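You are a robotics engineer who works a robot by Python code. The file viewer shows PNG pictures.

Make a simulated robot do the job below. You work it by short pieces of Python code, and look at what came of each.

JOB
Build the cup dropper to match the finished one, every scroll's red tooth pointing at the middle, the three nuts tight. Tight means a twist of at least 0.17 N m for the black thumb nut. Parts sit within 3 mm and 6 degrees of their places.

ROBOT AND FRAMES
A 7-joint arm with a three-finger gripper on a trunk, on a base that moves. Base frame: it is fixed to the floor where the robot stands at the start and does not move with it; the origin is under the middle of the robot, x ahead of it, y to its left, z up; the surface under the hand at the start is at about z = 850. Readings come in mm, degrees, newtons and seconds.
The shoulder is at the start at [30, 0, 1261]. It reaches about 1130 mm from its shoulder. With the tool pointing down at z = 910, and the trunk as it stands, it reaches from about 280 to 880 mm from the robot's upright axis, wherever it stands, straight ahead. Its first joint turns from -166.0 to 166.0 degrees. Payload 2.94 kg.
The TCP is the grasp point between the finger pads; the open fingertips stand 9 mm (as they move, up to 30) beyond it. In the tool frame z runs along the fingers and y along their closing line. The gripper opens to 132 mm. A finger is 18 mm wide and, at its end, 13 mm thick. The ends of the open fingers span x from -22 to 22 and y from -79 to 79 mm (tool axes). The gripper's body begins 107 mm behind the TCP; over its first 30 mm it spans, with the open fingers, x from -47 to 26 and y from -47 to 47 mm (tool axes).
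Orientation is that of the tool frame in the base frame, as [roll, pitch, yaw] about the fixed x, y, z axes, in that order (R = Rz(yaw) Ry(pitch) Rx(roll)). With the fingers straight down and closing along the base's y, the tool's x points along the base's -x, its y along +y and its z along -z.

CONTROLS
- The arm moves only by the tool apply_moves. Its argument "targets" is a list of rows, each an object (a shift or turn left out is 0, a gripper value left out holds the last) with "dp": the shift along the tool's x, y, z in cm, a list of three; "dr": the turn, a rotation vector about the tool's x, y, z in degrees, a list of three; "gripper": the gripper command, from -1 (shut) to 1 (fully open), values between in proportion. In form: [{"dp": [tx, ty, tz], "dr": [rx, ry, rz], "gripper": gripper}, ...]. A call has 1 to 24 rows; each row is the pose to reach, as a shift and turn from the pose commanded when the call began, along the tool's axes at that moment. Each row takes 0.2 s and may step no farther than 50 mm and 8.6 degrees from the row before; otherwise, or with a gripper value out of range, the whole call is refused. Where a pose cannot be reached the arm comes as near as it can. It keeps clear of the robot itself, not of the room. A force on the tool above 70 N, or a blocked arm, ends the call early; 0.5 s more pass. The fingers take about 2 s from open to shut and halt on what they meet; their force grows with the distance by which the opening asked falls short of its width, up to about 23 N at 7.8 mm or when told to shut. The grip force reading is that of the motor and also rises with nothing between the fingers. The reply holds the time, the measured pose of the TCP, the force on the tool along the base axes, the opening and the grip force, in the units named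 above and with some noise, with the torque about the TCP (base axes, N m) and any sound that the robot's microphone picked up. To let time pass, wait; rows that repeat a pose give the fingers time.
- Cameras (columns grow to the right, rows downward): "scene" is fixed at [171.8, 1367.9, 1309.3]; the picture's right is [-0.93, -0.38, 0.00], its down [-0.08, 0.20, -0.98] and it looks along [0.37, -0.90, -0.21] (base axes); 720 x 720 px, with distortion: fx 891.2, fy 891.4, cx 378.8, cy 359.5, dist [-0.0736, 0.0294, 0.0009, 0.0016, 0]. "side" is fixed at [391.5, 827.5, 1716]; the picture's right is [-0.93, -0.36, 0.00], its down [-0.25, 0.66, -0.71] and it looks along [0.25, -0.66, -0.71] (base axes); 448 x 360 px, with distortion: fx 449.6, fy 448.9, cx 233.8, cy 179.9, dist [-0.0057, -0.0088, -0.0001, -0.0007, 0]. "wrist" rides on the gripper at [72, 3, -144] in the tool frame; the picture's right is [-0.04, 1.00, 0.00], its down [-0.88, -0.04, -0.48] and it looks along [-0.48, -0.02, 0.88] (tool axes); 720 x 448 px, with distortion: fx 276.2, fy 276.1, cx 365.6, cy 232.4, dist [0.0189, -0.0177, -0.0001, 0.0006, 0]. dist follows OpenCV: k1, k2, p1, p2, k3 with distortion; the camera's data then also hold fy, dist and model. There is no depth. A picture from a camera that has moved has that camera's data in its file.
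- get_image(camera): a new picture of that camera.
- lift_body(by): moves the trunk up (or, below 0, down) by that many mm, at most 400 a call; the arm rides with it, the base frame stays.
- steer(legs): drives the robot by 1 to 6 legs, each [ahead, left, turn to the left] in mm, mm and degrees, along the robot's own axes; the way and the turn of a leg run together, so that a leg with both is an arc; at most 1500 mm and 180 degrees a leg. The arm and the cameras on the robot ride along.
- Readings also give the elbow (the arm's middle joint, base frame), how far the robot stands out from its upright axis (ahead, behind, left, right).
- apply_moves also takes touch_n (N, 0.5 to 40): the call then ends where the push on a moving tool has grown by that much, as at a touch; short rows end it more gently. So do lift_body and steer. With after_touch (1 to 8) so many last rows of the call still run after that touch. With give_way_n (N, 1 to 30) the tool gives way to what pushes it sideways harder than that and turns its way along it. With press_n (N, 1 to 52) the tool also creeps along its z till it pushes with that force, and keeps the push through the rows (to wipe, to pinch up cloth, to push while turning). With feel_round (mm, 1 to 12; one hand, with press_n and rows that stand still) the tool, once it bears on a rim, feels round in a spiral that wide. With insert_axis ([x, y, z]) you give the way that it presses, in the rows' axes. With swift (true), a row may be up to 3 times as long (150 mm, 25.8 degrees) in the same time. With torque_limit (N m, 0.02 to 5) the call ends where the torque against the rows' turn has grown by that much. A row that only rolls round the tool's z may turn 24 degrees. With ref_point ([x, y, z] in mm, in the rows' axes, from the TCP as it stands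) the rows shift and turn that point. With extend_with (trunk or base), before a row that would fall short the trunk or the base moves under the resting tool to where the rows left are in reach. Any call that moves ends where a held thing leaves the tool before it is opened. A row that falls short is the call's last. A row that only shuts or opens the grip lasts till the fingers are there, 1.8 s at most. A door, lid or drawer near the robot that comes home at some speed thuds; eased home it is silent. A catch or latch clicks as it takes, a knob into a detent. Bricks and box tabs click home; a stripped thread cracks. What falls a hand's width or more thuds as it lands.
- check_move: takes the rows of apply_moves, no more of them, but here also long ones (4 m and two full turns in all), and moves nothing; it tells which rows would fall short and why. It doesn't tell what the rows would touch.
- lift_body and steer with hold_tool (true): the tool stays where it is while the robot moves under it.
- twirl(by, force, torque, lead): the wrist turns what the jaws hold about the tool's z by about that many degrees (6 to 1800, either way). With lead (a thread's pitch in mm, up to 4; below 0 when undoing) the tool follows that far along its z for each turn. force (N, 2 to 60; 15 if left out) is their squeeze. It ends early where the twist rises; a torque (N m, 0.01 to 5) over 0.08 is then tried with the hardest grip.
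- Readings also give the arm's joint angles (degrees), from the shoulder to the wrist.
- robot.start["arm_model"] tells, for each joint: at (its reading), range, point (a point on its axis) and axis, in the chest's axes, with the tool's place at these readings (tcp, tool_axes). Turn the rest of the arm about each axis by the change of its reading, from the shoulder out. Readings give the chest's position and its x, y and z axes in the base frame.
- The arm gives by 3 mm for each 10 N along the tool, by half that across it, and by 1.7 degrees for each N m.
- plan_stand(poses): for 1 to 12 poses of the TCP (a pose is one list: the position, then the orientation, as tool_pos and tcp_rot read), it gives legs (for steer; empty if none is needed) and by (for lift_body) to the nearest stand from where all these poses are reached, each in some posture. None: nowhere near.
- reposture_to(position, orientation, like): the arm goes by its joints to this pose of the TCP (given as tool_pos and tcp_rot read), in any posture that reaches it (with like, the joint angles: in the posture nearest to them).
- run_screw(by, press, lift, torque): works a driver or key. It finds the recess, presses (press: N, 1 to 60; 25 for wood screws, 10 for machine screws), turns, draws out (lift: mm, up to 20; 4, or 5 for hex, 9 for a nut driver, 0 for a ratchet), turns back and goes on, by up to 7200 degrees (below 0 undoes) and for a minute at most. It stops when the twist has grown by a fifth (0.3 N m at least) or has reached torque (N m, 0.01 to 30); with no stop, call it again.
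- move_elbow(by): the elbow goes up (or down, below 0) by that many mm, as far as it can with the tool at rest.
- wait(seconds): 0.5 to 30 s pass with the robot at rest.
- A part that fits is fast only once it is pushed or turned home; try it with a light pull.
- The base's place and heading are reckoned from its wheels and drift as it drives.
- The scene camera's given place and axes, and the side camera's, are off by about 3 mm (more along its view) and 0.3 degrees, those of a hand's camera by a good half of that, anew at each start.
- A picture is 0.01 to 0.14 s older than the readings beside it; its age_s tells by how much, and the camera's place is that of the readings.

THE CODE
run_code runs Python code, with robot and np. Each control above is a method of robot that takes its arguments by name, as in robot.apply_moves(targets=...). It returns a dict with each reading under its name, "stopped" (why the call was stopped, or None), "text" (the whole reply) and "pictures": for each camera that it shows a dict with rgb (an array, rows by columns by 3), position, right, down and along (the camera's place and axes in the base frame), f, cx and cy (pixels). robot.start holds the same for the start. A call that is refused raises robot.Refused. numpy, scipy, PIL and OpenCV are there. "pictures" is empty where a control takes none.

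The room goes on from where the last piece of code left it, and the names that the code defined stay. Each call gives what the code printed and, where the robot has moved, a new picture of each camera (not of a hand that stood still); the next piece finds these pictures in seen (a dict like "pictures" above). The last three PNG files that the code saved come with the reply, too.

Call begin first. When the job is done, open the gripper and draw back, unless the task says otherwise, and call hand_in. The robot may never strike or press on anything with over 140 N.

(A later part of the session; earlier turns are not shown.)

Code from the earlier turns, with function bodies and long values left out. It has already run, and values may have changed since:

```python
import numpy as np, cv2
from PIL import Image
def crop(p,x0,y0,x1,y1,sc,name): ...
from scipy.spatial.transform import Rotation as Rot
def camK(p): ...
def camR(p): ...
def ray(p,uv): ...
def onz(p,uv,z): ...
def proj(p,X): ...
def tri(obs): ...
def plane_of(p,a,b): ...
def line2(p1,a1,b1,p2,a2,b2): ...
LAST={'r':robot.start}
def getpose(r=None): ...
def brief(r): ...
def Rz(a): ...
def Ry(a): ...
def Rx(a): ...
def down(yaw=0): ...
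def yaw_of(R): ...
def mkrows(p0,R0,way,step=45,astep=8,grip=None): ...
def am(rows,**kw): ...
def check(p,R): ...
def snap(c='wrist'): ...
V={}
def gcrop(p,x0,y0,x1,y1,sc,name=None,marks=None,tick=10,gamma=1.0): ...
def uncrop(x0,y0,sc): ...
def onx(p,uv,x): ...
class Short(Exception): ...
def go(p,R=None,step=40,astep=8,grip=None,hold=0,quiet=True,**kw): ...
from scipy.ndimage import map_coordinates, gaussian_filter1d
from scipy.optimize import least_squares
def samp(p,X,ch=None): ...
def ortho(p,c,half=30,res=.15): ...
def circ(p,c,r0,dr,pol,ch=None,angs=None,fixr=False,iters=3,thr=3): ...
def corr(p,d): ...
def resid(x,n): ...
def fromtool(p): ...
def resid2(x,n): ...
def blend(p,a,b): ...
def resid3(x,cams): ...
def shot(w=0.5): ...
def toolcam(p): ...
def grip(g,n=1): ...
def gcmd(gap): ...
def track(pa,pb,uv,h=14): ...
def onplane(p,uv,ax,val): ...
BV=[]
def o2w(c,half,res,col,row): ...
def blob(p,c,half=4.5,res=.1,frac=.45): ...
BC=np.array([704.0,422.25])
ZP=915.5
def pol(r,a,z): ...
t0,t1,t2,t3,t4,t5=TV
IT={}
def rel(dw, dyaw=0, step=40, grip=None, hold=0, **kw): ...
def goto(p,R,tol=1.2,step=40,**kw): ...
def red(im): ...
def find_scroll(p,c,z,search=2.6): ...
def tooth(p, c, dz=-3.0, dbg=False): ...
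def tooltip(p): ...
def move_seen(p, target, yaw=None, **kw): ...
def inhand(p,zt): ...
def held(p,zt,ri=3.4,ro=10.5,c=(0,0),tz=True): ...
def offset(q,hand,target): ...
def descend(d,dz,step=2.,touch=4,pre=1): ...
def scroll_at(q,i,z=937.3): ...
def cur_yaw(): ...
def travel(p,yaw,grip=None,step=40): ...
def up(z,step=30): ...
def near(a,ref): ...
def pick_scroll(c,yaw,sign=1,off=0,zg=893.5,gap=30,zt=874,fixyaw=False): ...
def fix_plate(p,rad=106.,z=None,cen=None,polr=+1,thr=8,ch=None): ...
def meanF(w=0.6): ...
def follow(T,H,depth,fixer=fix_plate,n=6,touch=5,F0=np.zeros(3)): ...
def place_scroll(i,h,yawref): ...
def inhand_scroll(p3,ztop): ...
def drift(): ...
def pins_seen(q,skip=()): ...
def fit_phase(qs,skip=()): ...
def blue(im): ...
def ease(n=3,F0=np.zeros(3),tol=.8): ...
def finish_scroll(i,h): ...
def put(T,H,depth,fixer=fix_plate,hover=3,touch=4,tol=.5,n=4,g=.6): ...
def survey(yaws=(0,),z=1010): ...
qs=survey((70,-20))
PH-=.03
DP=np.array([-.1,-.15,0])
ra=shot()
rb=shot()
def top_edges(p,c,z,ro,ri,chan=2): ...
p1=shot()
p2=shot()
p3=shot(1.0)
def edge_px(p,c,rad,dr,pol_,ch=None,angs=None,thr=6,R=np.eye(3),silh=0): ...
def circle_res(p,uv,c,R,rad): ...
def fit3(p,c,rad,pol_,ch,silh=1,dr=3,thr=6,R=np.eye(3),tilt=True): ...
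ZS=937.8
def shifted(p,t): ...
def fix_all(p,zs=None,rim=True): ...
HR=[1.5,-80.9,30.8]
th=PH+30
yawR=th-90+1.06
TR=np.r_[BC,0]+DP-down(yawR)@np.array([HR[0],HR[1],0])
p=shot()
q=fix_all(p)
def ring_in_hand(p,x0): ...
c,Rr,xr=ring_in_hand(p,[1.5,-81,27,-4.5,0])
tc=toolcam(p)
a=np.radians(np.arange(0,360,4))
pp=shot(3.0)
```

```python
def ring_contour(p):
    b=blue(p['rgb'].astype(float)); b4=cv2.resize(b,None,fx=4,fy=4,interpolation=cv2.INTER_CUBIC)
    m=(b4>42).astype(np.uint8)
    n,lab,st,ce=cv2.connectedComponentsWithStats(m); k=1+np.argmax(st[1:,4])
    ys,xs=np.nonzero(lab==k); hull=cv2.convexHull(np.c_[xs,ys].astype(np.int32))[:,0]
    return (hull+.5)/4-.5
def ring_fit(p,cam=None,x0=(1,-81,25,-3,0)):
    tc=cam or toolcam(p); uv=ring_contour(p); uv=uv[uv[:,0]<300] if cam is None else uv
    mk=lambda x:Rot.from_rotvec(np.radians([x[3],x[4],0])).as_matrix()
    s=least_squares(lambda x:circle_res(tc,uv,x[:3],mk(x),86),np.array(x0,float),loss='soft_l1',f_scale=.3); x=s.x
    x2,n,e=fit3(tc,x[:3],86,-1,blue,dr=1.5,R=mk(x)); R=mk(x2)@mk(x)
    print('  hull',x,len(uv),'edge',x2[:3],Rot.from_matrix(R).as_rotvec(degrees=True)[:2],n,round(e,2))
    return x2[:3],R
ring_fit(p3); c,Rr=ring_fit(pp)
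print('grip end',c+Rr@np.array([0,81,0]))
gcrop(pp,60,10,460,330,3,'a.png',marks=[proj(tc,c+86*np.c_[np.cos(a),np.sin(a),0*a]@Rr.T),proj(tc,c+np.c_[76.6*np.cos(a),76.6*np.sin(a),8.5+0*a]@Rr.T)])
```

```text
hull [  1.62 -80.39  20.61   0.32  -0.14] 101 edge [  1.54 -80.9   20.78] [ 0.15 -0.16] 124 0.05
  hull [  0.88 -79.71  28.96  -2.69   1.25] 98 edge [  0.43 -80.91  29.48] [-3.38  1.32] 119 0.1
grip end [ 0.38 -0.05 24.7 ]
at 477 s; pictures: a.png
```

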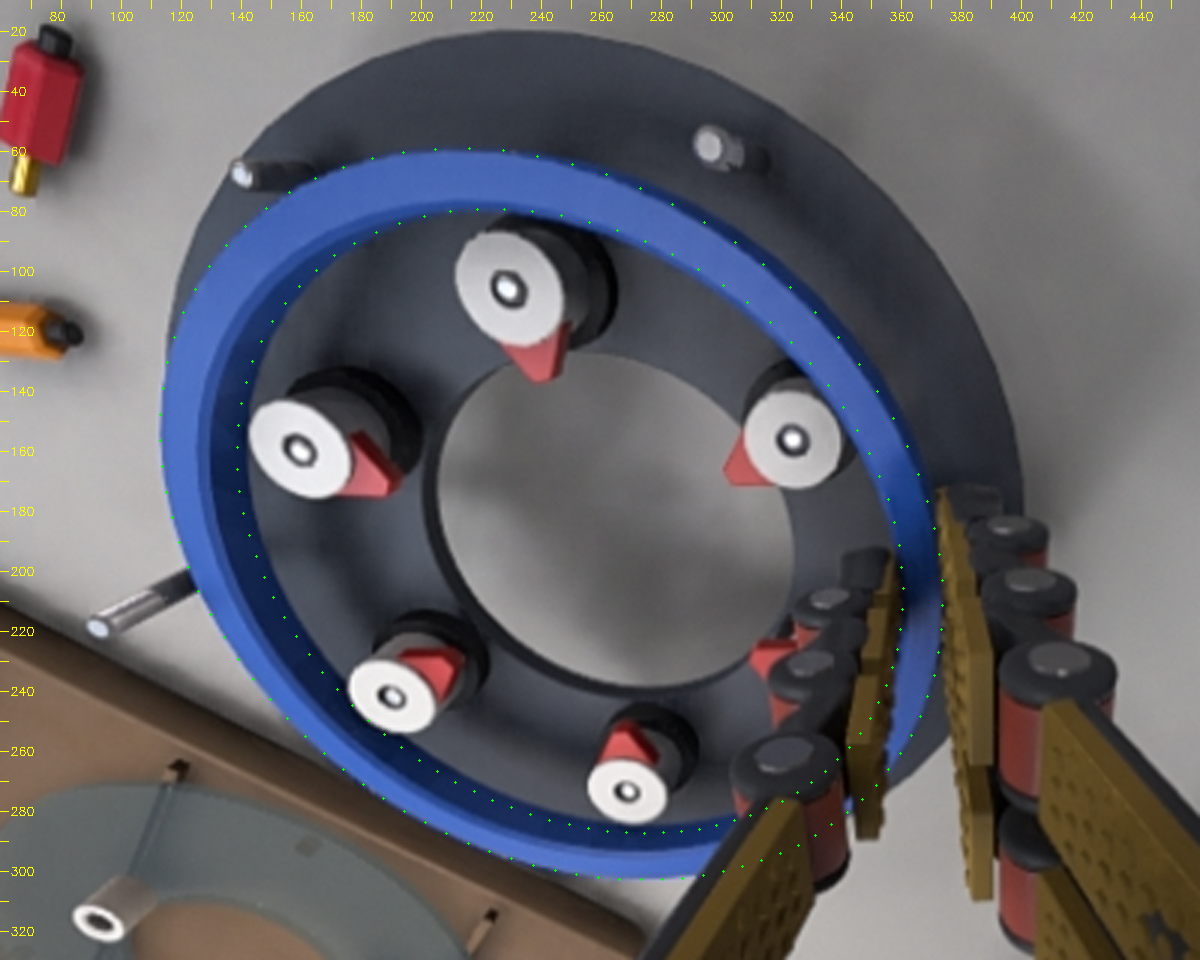

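```python
HR=[.7,-80.1,39.5]; TRg=np.r_[BC,ZP]+DP
q=fix_all(pp); d=offset(q,HR,TRg); print(d,q['fit'])
rel([d[0]*.8,d[1]*.8,-4],step=2)
p=shot(); q=fix_all(p); d=offset(q,HR,TRg); print(d,q['fit'],brief(LAST['r'])); c,Rr=ring_fit(p)
r=descend(d*.6,11,step=.7,touch=3); print(brief(r))
p=shot(); q=fix_all(p); d=offset(q,HR,TRg); print(d,q['fit'],brief(LAST['r'])); c,Rr=ring_fit(p)
gcrop(p,60,10,460,330,3,'a.png',gamma=.8)
```

```text
[ -0.59   0.41 -20.79] (array([-0.34,  0.69,  0.  ]), np.float64(0.0), 251, 336)
[  0.19   0.04 -17.06] (array([ 0.07,  0.59, -0.03]), np.float64(0.0), 249, 317) t=478.3 pos=[766.5, 471.2, 971.8] rot=[-179.7, 0.1, 128.7] F=[-0.3, 0.5, -2.0] T=[0.03, -0.04, -0.01] gap=8.9 gf=22.8 stop=None
  hull [  0.93 -80.43  29.63  -2.8    1.01] 97 edge [  0.45 -80.84  29.58] [-3.28  1.35] 119 0.1
t=482.4 pos=[767.0, 470.4, 961.1] rot=[-179.8, 0.0, 128.4] F=[0.3, 0.2, -0.7] T=[-0.01, -0.03, 0.01] gap=8.9 gf=23.1 stop=None
[ 0.73  0.02 -6.52] (array([-0.31,  1.15,  0.51]), np.float64(-0.03), 259, 352) t=482.9 pos=[766.7, 470.8, 960.9] rot=[180.0, 0.4, 128.7] F=[-0.3, -0.3, -1.1] T=[-0.01, -0.01, 0.03] gap=8.9 gf=23.1 stop=None
  hull [  0.59 -79.54  28.05  -2.31   1.46] 101 edge [  0.29 -80.83  28.87] [-2.98  1.42] 119 0.05
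at 483 s; pictures: scene, wrist, side, a.png
```

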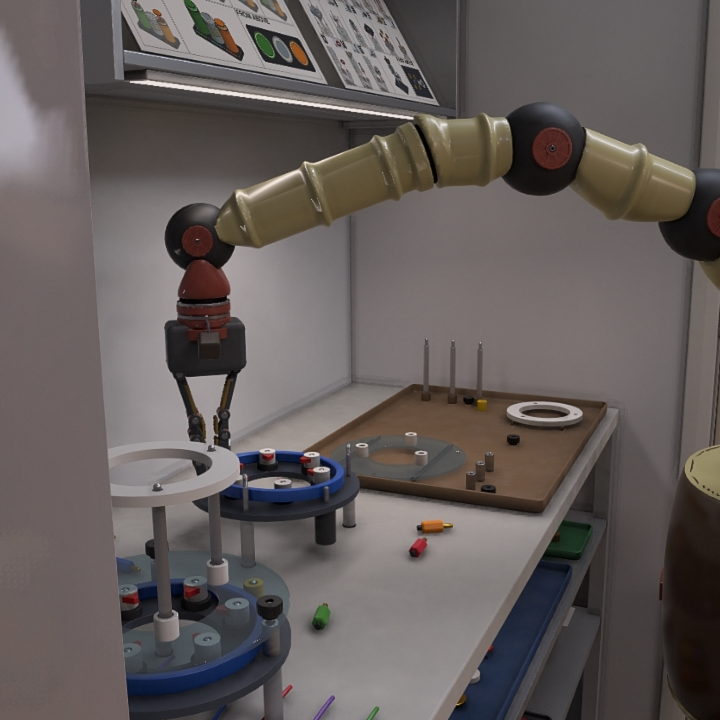

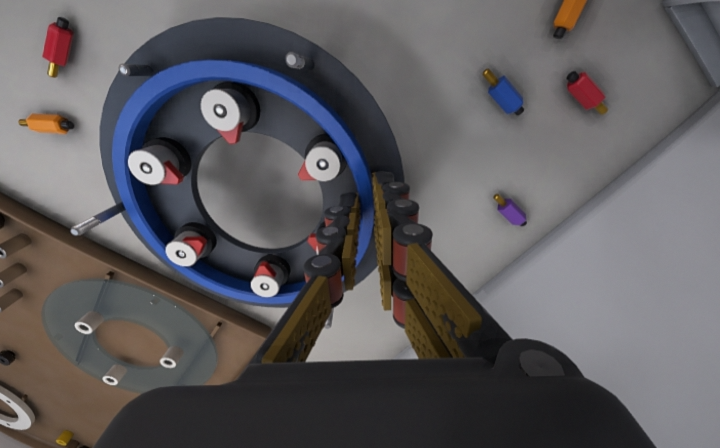

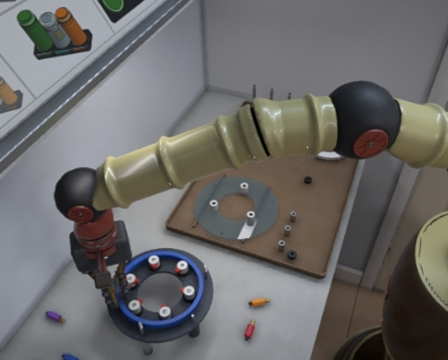

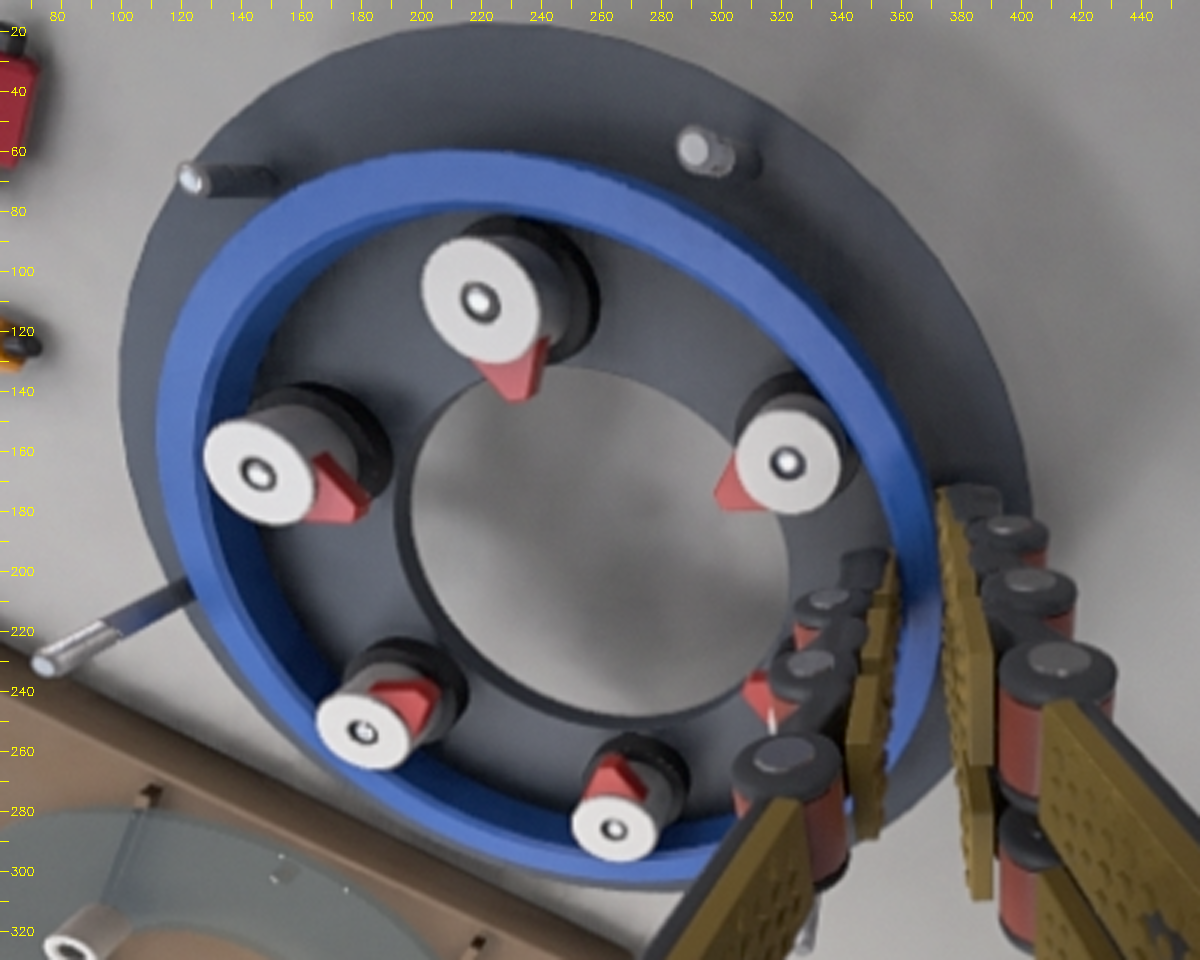

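```python
r=descend([.5,.2],8,step=.6,touch=3); print(brief(r))
p=shot(); q=fix_all(p); d=offset(q,HR,TRg); print(d,q['fit'],tooltip(q),brief(LAST['r'])); c,Rr=ring_fit(p)
cw=tooltip(q)+q['tool'][1]@c; print('ring top centre',cw-np.r_[BC,ZP])
gcrop(p,60,10,460,330,3,'a.png',gamma=.8)
```

```text
t=486.6 pos=[766.5, 471.2, 953.2] rot=[-179.9, 0.4, 128.6] F=[0.0, 0.1, -0.1] T=[-0.05, 0.03, 0.0] gap=8.9 gf=23.0 stop=None
[0.2  0.35 1.01] (array([0.16, 0.73, 0.64]), np.float64(-0.02), 250, 352) [766.67 471.48 953.71] t=487.1 pos=[766.7, 471.1, 953.2] rot=[-179.8, 0.4, 128.6] F=[-0.8, -0.1, -0.3] T=[-0.07, 0.0, -0.05] gap=8.9 gf=22.3 stop=None
  hull [  0.44 -79.72  24.32   0.23   0.81] 103 edge [  0.28 -80.78  25.19] [-0.21  0.67] 122 0.05
ring top centre [-0.59 -1.14 13.3 ]
at 487 s; pictures: scene, wrist, side, a.png
```

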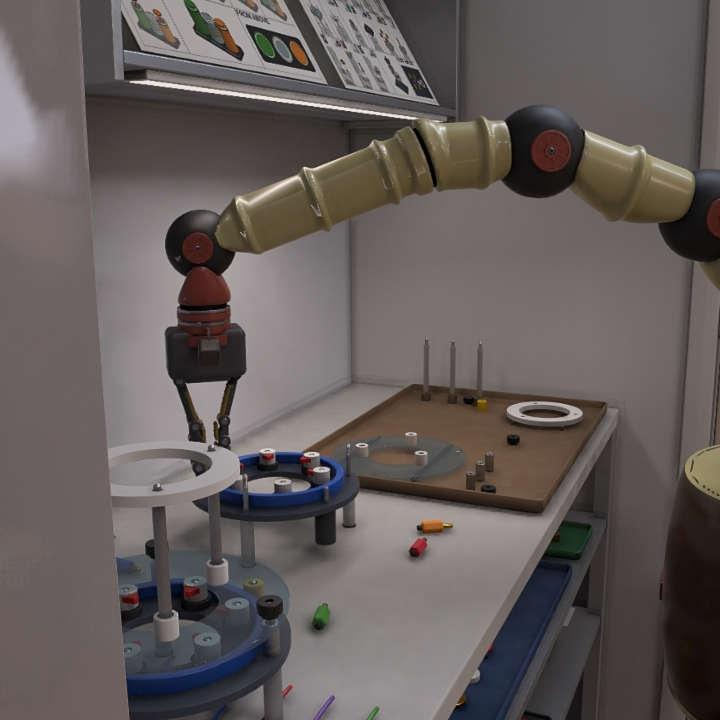

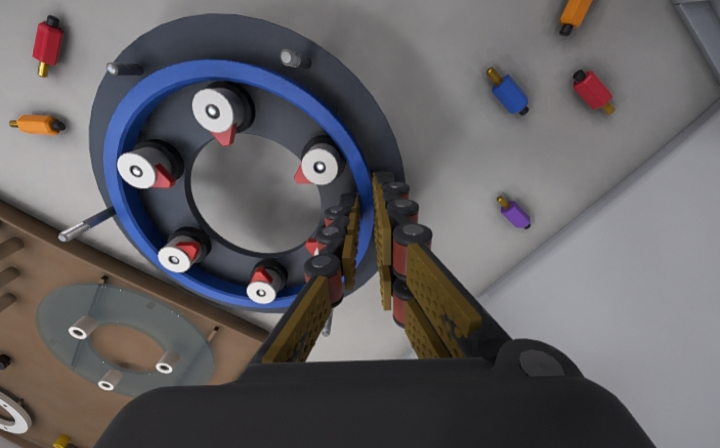

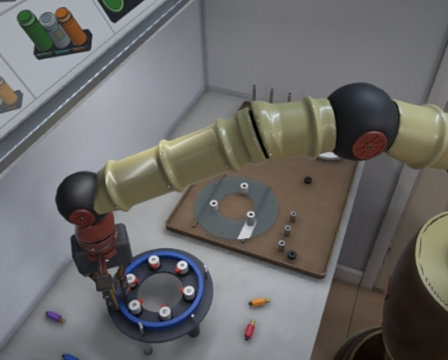

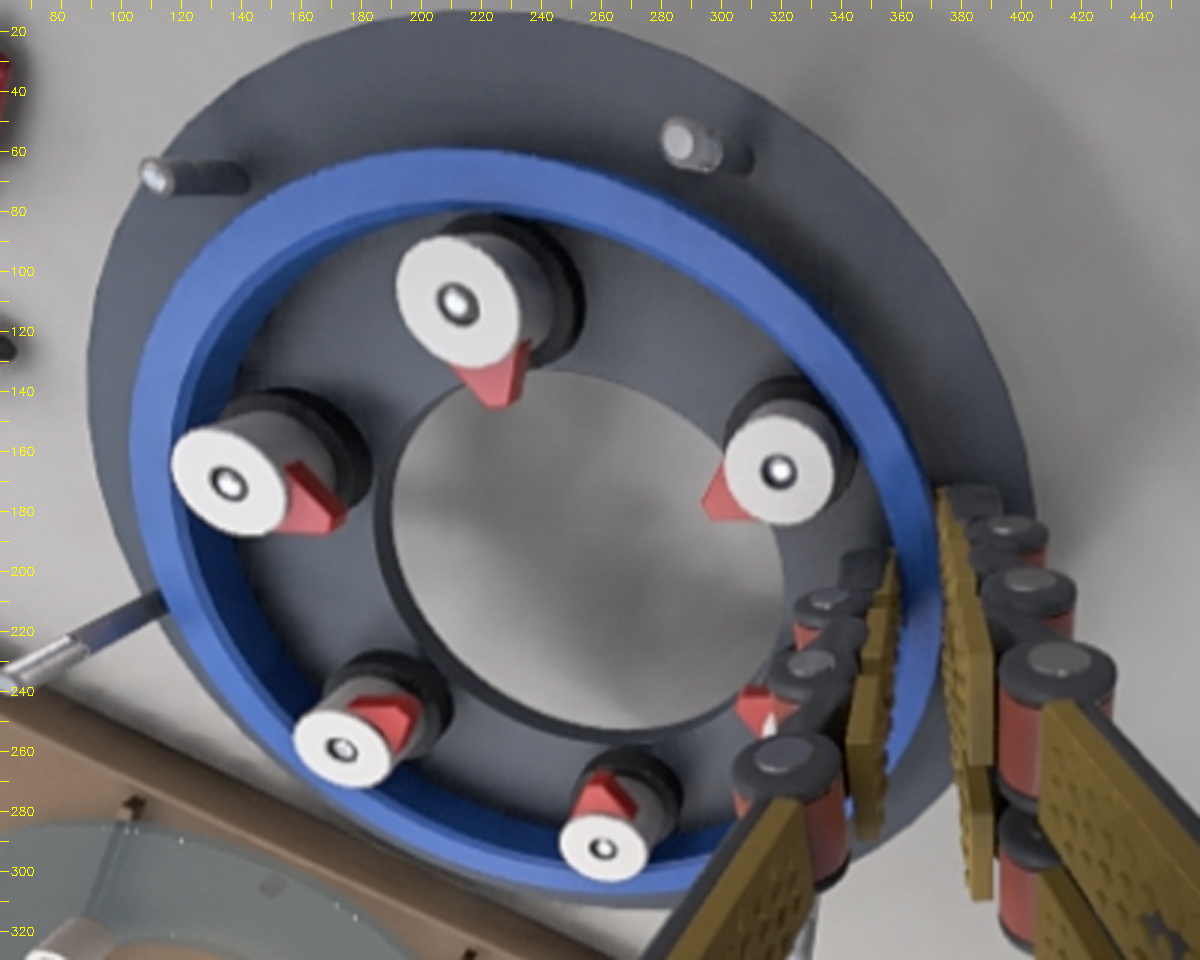

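```python
r=descend([0.2,0.3],5,step=.5,touch=3); print(brief(r))
p=shot(); q=fix_all(p); c,Rr=ring_fit(p); print('ring top centre',tooltip(q)+q['tool'][1]@c-np.r_[BC,ZP],brief(LAST['r']))
grip(gcmd(18),3); rel([0,0,40],step=8); up(1010)
qs=survey((-30,60))
for q in qs:
    q=fix_all(q); print(q['fit']); x=fit3(q,np.r_[BC,ZP+11],86,-1,blue); print(x[0]-np.r_[BC,ZP,0,0],x[1:])
f1q=V['f3']
Image.fromarray(ortho(qs[-1],[BC[0],BC[1],927],110,.22)).save('a.png')
gcrop(snap('scene'),190,420,370,550,6,'b.png')
```

```text
t=489.2 pos=[767.3, 471.0, 951.9] rot=[-179.9, 0.4, 128.6] F=[0.9, 1.0, 0.5] T=[-0.07, -0.06, -0.03] gap=8.9 gf=23.0 stop=stopped in row 8: the force on the tool changed by as much as was asked; the commanded pose now lies on the row's line, as far along as the tool got
  hull [  0.62 -80.05  24.03   0.41   0.23] 97 edge [  0.44 -80.8   24.68] [0.05 0.22] 124 0.05
ring top centre [ 0.16 -0.9  12.6 ] t=489.8 pos=[767.7, 471.5, 951.9] rot=[-179.9, 0.4, 128.6] F=[-0.7, -0.4, 1.3] T=[0.08, 0.04, 0.04] gap=8.9 gf=23.3 stop=None
yaw -30 (array([-0.16,  0.51, -0.21]), 0.1, 0.96) [-0.9, -3.0, 3.5, -2.9, -1.4, -2.0]
yaw 60 (array([ 0.22, -0.18,  0.33]), 0.1, 0.97) [1.5, -2.2, 2.7, -3.2, -2.8, -1.5]
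(array([-0.14,  0.18,  0.2 ]), np.float64(-0.06), 368, 414)
[ 0.22 -1.05 12.54 -0.22  0.19] (161, 0.04969258961072853)
(array([-0.04, -0.16,  0.13]), np.float64(-0.0), 382, 414)
[ 0.01 -0.91 12.56 -0.26 -0.05] (157, 0.05145868881747617)
at 498 s; pictures: scene, wrist, side, a.png, b.png
```

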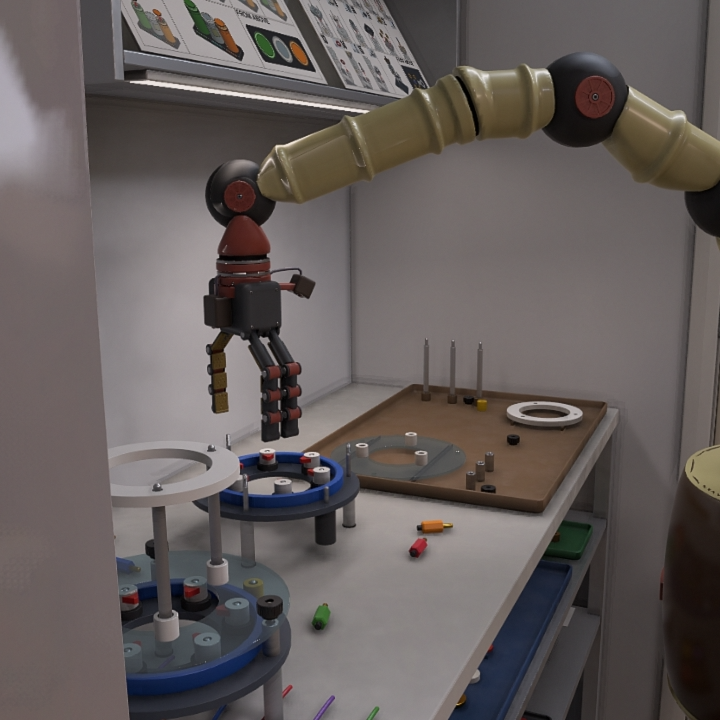

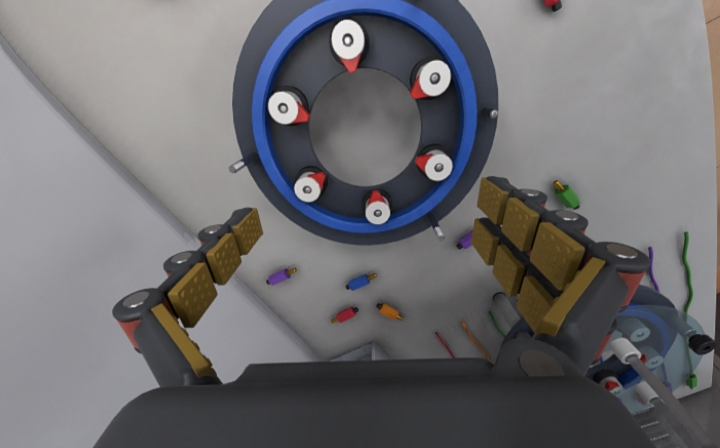

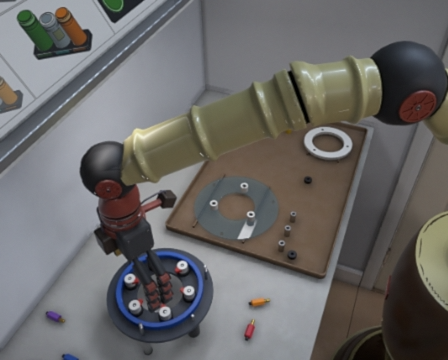

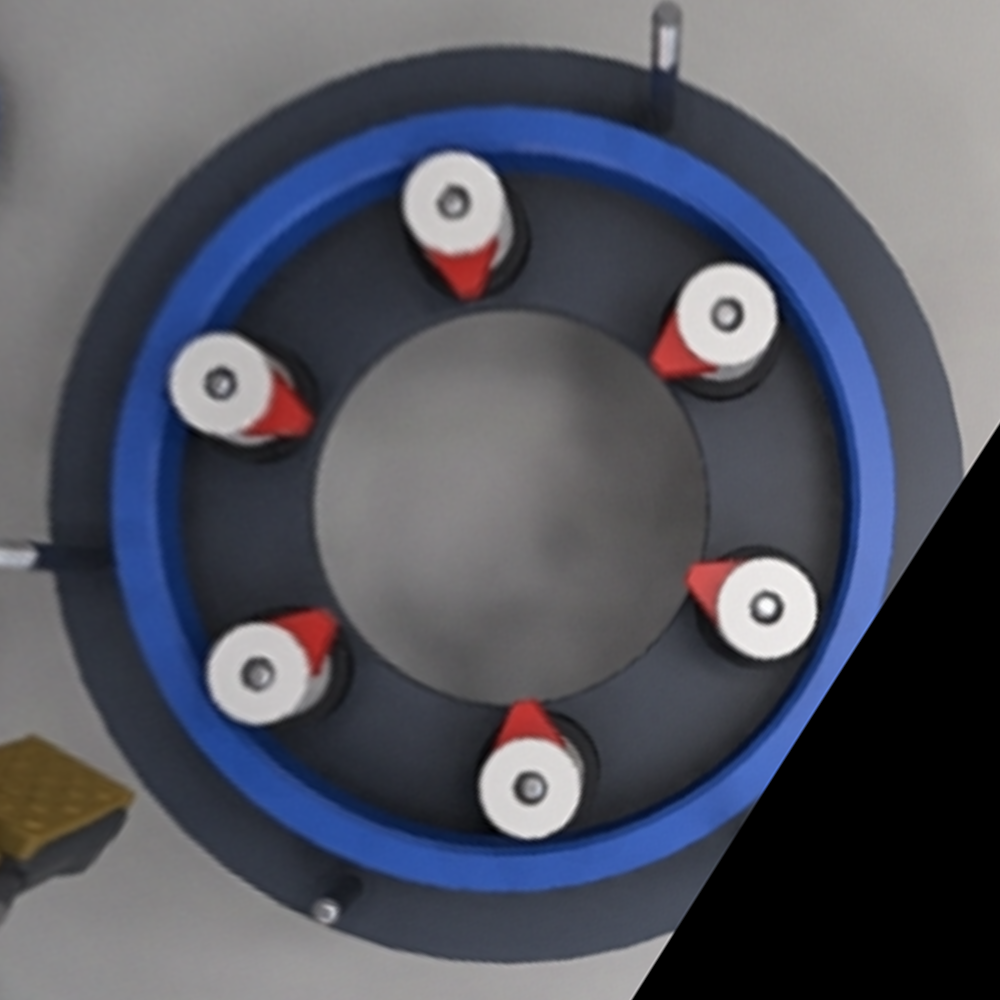

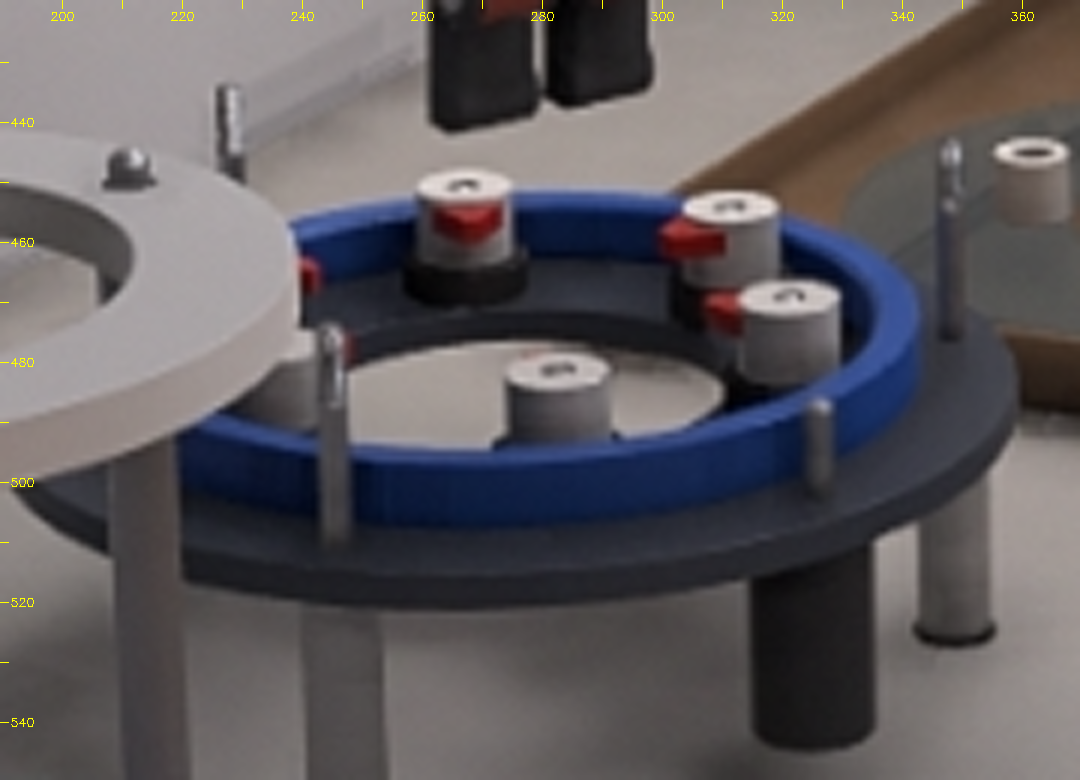

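```python
def yel(im): return (im[...,0]+im[...,1])/2-im[...,2]
# pinion shaft and stud tips from the plate pictures
def tip_tri(views,c,lo=8,hi=45):
    obs=[]
    for p in views:
        uv=proj(p,c)
        if not(10<uv[1]<340): continue
        b=blob(p,c,half=5)
        if b and lo<b[1]<hi: obs.append((p,proj(p,b[0])))
    return tri(obs)
BVf=[fix_plate(p) for p in BV]
X,e=tip_tri([BVf[i] for i in (0,2,5)],np.array([615.2,458.5,933.5])); print('shaft',X,e,np.hypot(*(X[:2]-BC)),np.degrees(np.arctan2(*(X[:2]-BC)[::-1])))
travel([613,-190,1020],90,grip=gcmd(27))
go([613,-215,1020],down(90)); goto([613,-215,925],down(90),step=20)
pa=shot()
goto([613,-239,915],down(90),step=10); pb=shot()
obs=[]
for p in (pa,pb,rb,t2,t5):
    c=np.array([613,-239.4,870.]); uv=proj(p,c)
    c1,r1,e1,q1=circ(p,onz(p,proj(p,IT['pinion']+[0,0,4]),870),3.2,2.8,+1,ch=0,iters=5); c2,r2,e2,q2=circ(p,c1,9,1.5,-1,ch=0)
    print(c1,round(r1,2),round(q1,2),c2,round(r2,2),round(q2,2))
    if q1>.7: obs.append((p,proj(p,c1)))
print(tri(obs))
gcrop(pb,300,130,440,260,7,'a.png')
```

```text
shaft [615.35 458.56 930.15] [0.06, 0.06] 95.79482814111091 157.72707384673848
[ 613.02 -238.26  870.  ] 3.49 0.82 [ 613.03 -238.35  870.  ] 9.01 1.0
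[ 612.97 -238.85  870.  ] 3.38 0.93 [ 613.14 -238.57  870.  ] 9.0 0.97
[ 613.31 -236.38  870.  ] 3.32 1.0 [ 613.19 -237.02  870.  ] 9.01 0.97
[ 613.05 -235.75  870.  ] 3.46 1.0 [ 613.07 -236.26  870.  ] 9.05 1.0
[ 614.26 -236.27  870.  ] 3.4 0.96 [ 614.32 -236.57  870.  ] 9.04 1.0
(array([ 613.16, -237.64,  867.22]), [0.11, 0.2, 0.64, 0.25, 0.65])
at 510 s; pictures: scene, wrist, side, a.png
```

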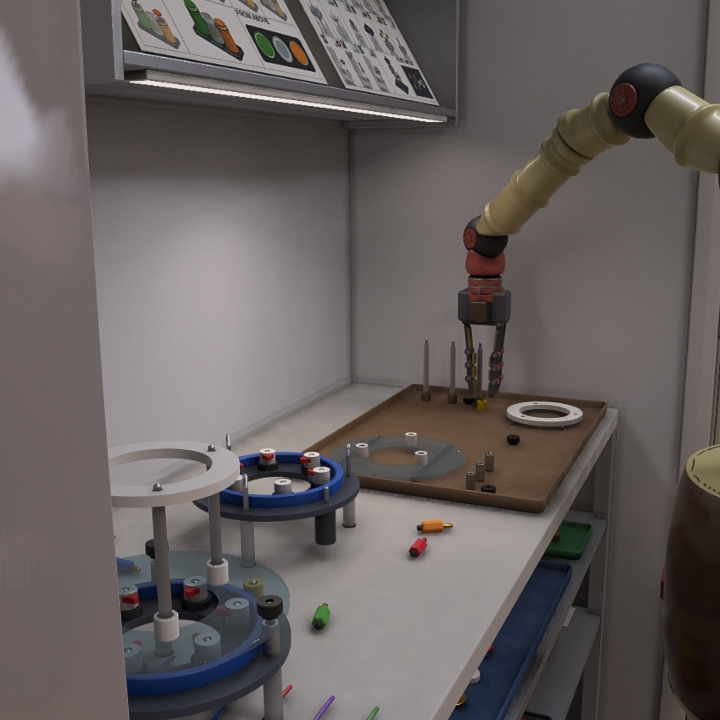

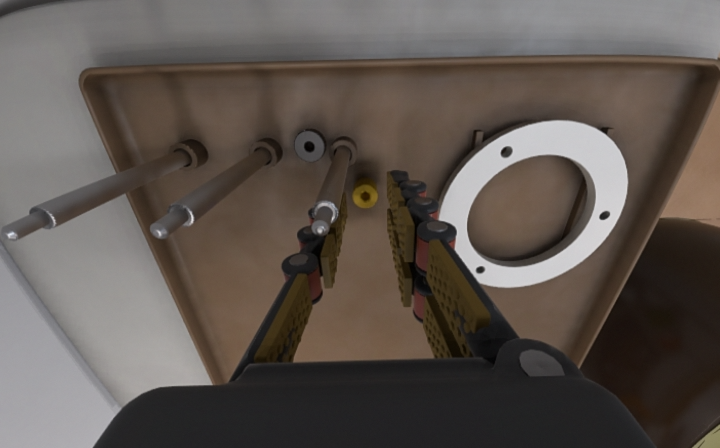

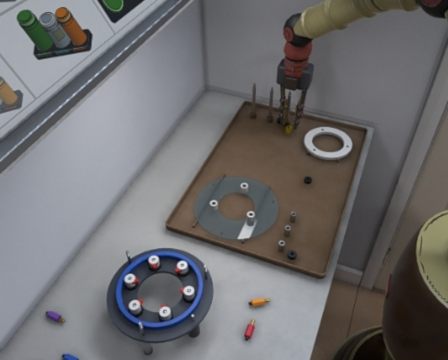

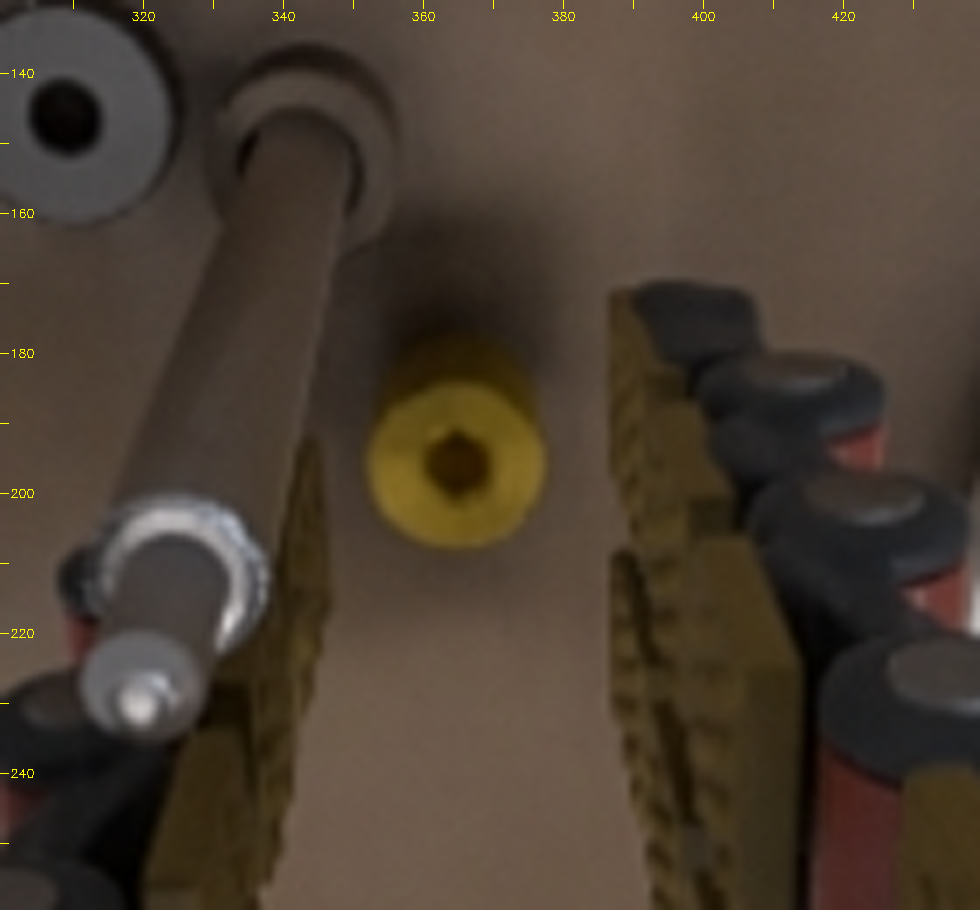

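```python
def find_top(p,c,z,ri,ro,ch=0):
    c1,r1,e1,q1=circ(p,[c[0],c[1],z],ri,2.6,+1,ch=ch,iters=5); c2,r2,e2,q2=circ(p,c1,ro,1.2,-1,ch=ch)
    return c1,c2,round(r1,2),round(r2,2),round(q1,2),round(q2,2)
f=find_top(pb,[613,-238.3],869,3.4,9); print(f)
r=move_seen(pb,[f[1][0],f[1][1],891.8],step=4,touch_n=5); print(brief(r))
p1=shot(); print(find_top(p1,f[1],869,3.4,9),tooltip(p1))
r=grip(-1,3); p2=shot(); zt_=tooltip(p2)[2]-869; print(brief(LAST['r']),zt_)
rel([0,0,22],step=8); rel([0,35,0],step=15); p3=shot()
print(find_top(toolcam(p3),[0,.8],zt_,3.4,9))
Image.fromarray(np.hstack([gcrop(q,325,160,410,250,5,gamma=.7) for q in (p1,p2,p3)])).save('a.png')
```

```text
(array([ 612.98, -238.47,  869.  ]), array([ 613.15, -238.18,  869.  ]), np.float64(3.39), np.float64(9.05), 0.93, 0.97)
t=512.2 pos=[613.7, -239.1, 891.6] rot=[179.8, 0.1, -89.8] F=[-0.2, 0.5, -0.1] T=[0.01, 0.0, 0.02] gap=27.5 gf=0.3 stop=None
(array([ 612.87, -238.09,  869.  ]), array([ 612.96, -237.62,  869.  ]), np.float64(3.32), np.float64(8.94), 0.81, 1.0) [ 613.25 -238.9   892.29]
t=514.5 pos=[613.5, -239.5, 891.8] rot=[179.7, 0.1, -89.8] F=[-0.7, 0.1, -0.5] T=[0.01, 0.03, 0.0] gap=17.6 gf=22.8 stop=None 23.332565907507387
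(array([-1.33,  0.66, 23.33]), array([-2.05,  0.64, 23.33]), np.float64(3.37), np.float64(8.98), 0.76, 0.75)
at 517 s; pictures: scene, wrist, side, a.png
```

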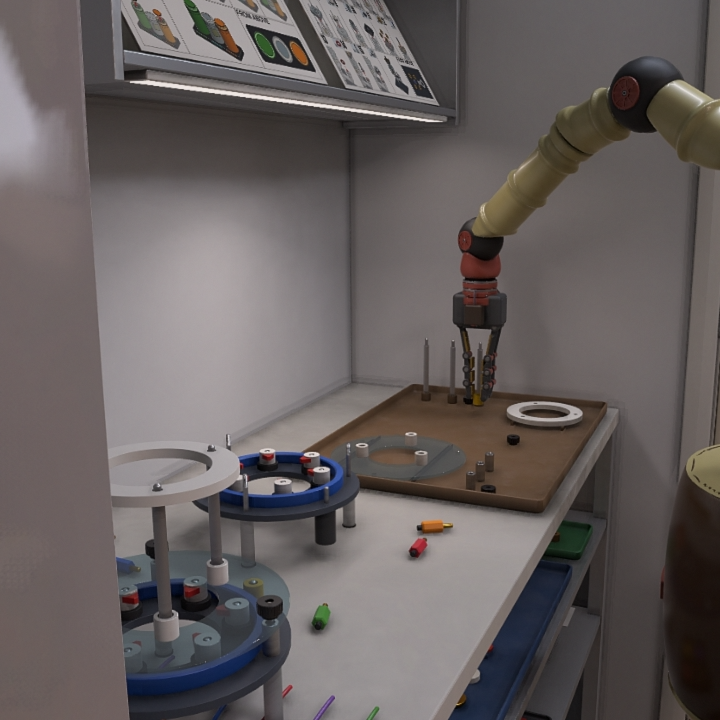

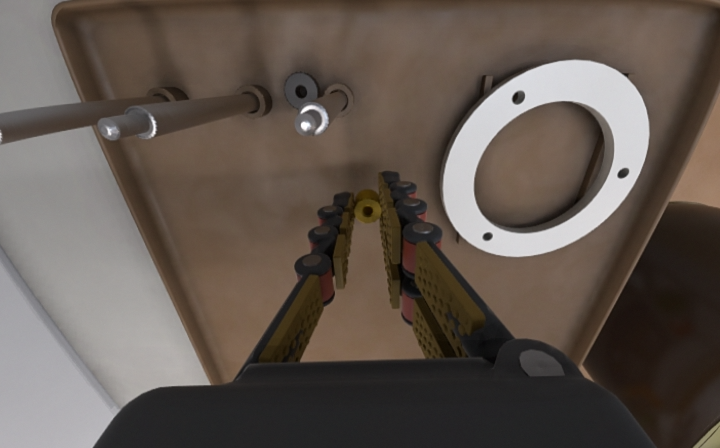

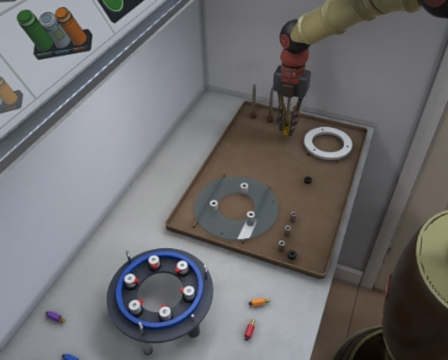

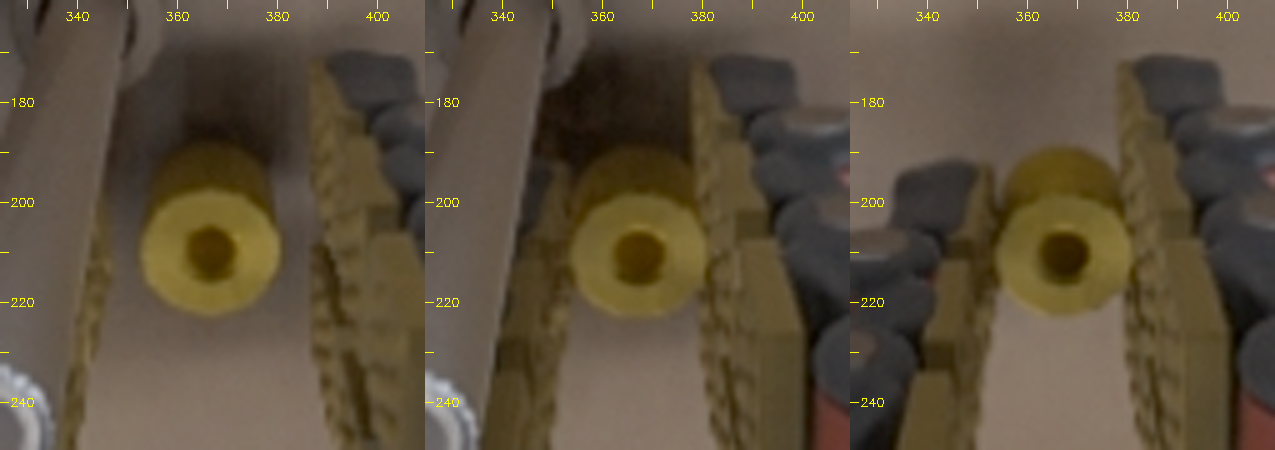

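```python
tc=toolcam(p3)
print(circ(tc,[-1.4,.65,39],9,2,+1,ch=2,angs=np.arange(-50,51,4),fixr=True))
print(circ(tc,[-1.4,.65,23.3],9,2,+1,ch=2,angs=np.arange(130,231,4),fixr=True))
HP=[-1.3,.65,39]
up(1015); th=PH+150; T=pol(96,th,934.5)+DP
travel([T[0],T[1],1015],th)
goto([T[0],T[1],934.5+39+9],down(th))
p=shot(); q=fix_all(p); print(q['fit'],offset(q,HP,T))
gcrop(q,300,130,440,260,7,'a.png',marks=[proj(q,T),proj(q,T-[0,0,19])])
```

```text
(array([-0.97,  0.59, 39.  ]), 9, 0.05058626845363445, 1.0)
(array([-1.19,  1.  , 23.3 ]), 9, 0.10817226170610983, 1.0)
(array([0.95, 0.59, 0.4 ]), np.float64(-0.21), 218, 259) [ 2.83 -1.1  -8.33]
at 527 s; pictures: scene, wrist, side, a.png
```

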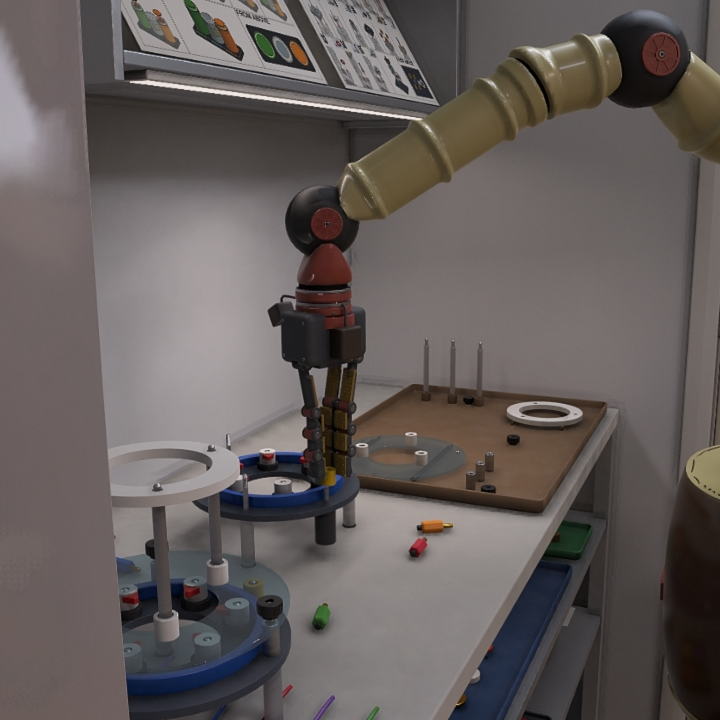

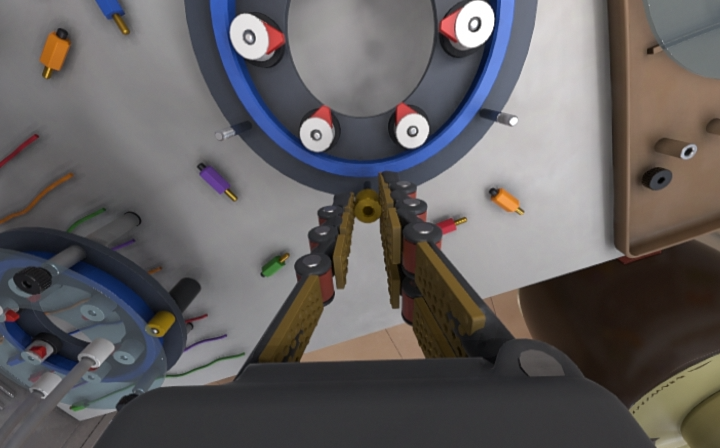

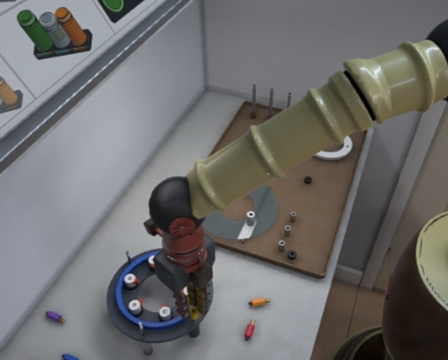

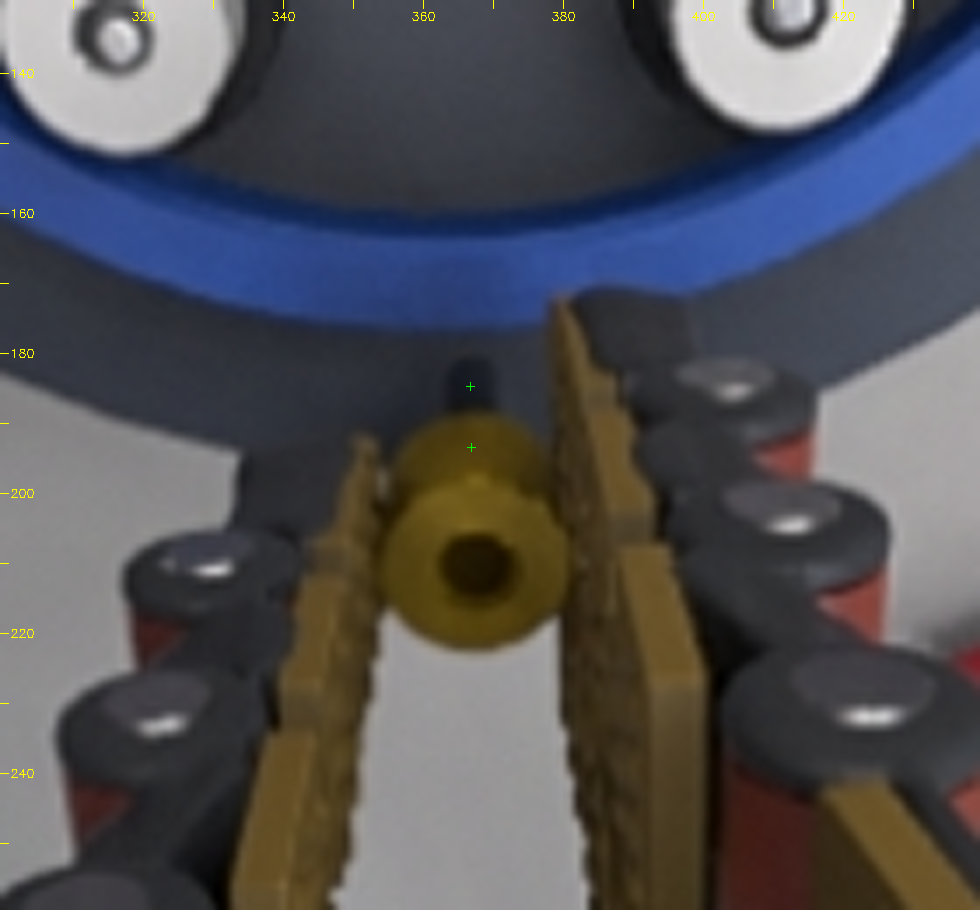

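```python
HP=[-1.1,.65,39]; T=pol(96,th-.1,932.5)+DP
ok,d,q=put(T,HP,9,fixer=fix_all,hover=4)
if d[2]<5: d,q=follow(T,HP,11,fixer=fix_all,n=3)
print(tooltip(q),brief(LAST['r']))
gcrop(snap('scene'),280,440,370,530,8,'b.png')
```

```text
off [  2.69  -0.94 -10.33] (array([0.97, 0.63, 0.4 ]), np.float64(-0.18), 220, 258)
  off [-0.34  0.27 -4.04] (array([ 0.24,  0.49, -0.96]), np.float64(-0.15), 225, 265)
  in [ 0.26 -0.34 -3.89] t=530.7 pos=[615.5, 459.2, 974.7] rot=[-180.0, 0.1, -22.5] F=[2.1, -1.5, 0.8] T=[-0.04, -0.08, 0.01] gap=17.6 gf=22.9 stop=None stopped in row 7: the force on the tool changed by as much as was asked; the commanded pose now lies on the row's line, as far along as the tool got
  F [ 1.9 -1.7  1. ] off [ 0.45 -0.32 -3.95]
  F [ 0.3 -0.1 -0.2] off [-0.47  0.31 -3.13]
  F [0.3 1.3 0.1] off [-0.97  0.44 10.44]
[617.74 458.41 961.05] t=541.5 pos=[617.9, 458.1, 961.2] rot=[-179.8, 0.5, -22.5] F=[-0.4, 0.2, -0.8] T=[0.01, 0.01, 0.02] gap=16.9 gf=23.0 stop=None
at 542 s; pictures: scene, wrist, side, b.png
```

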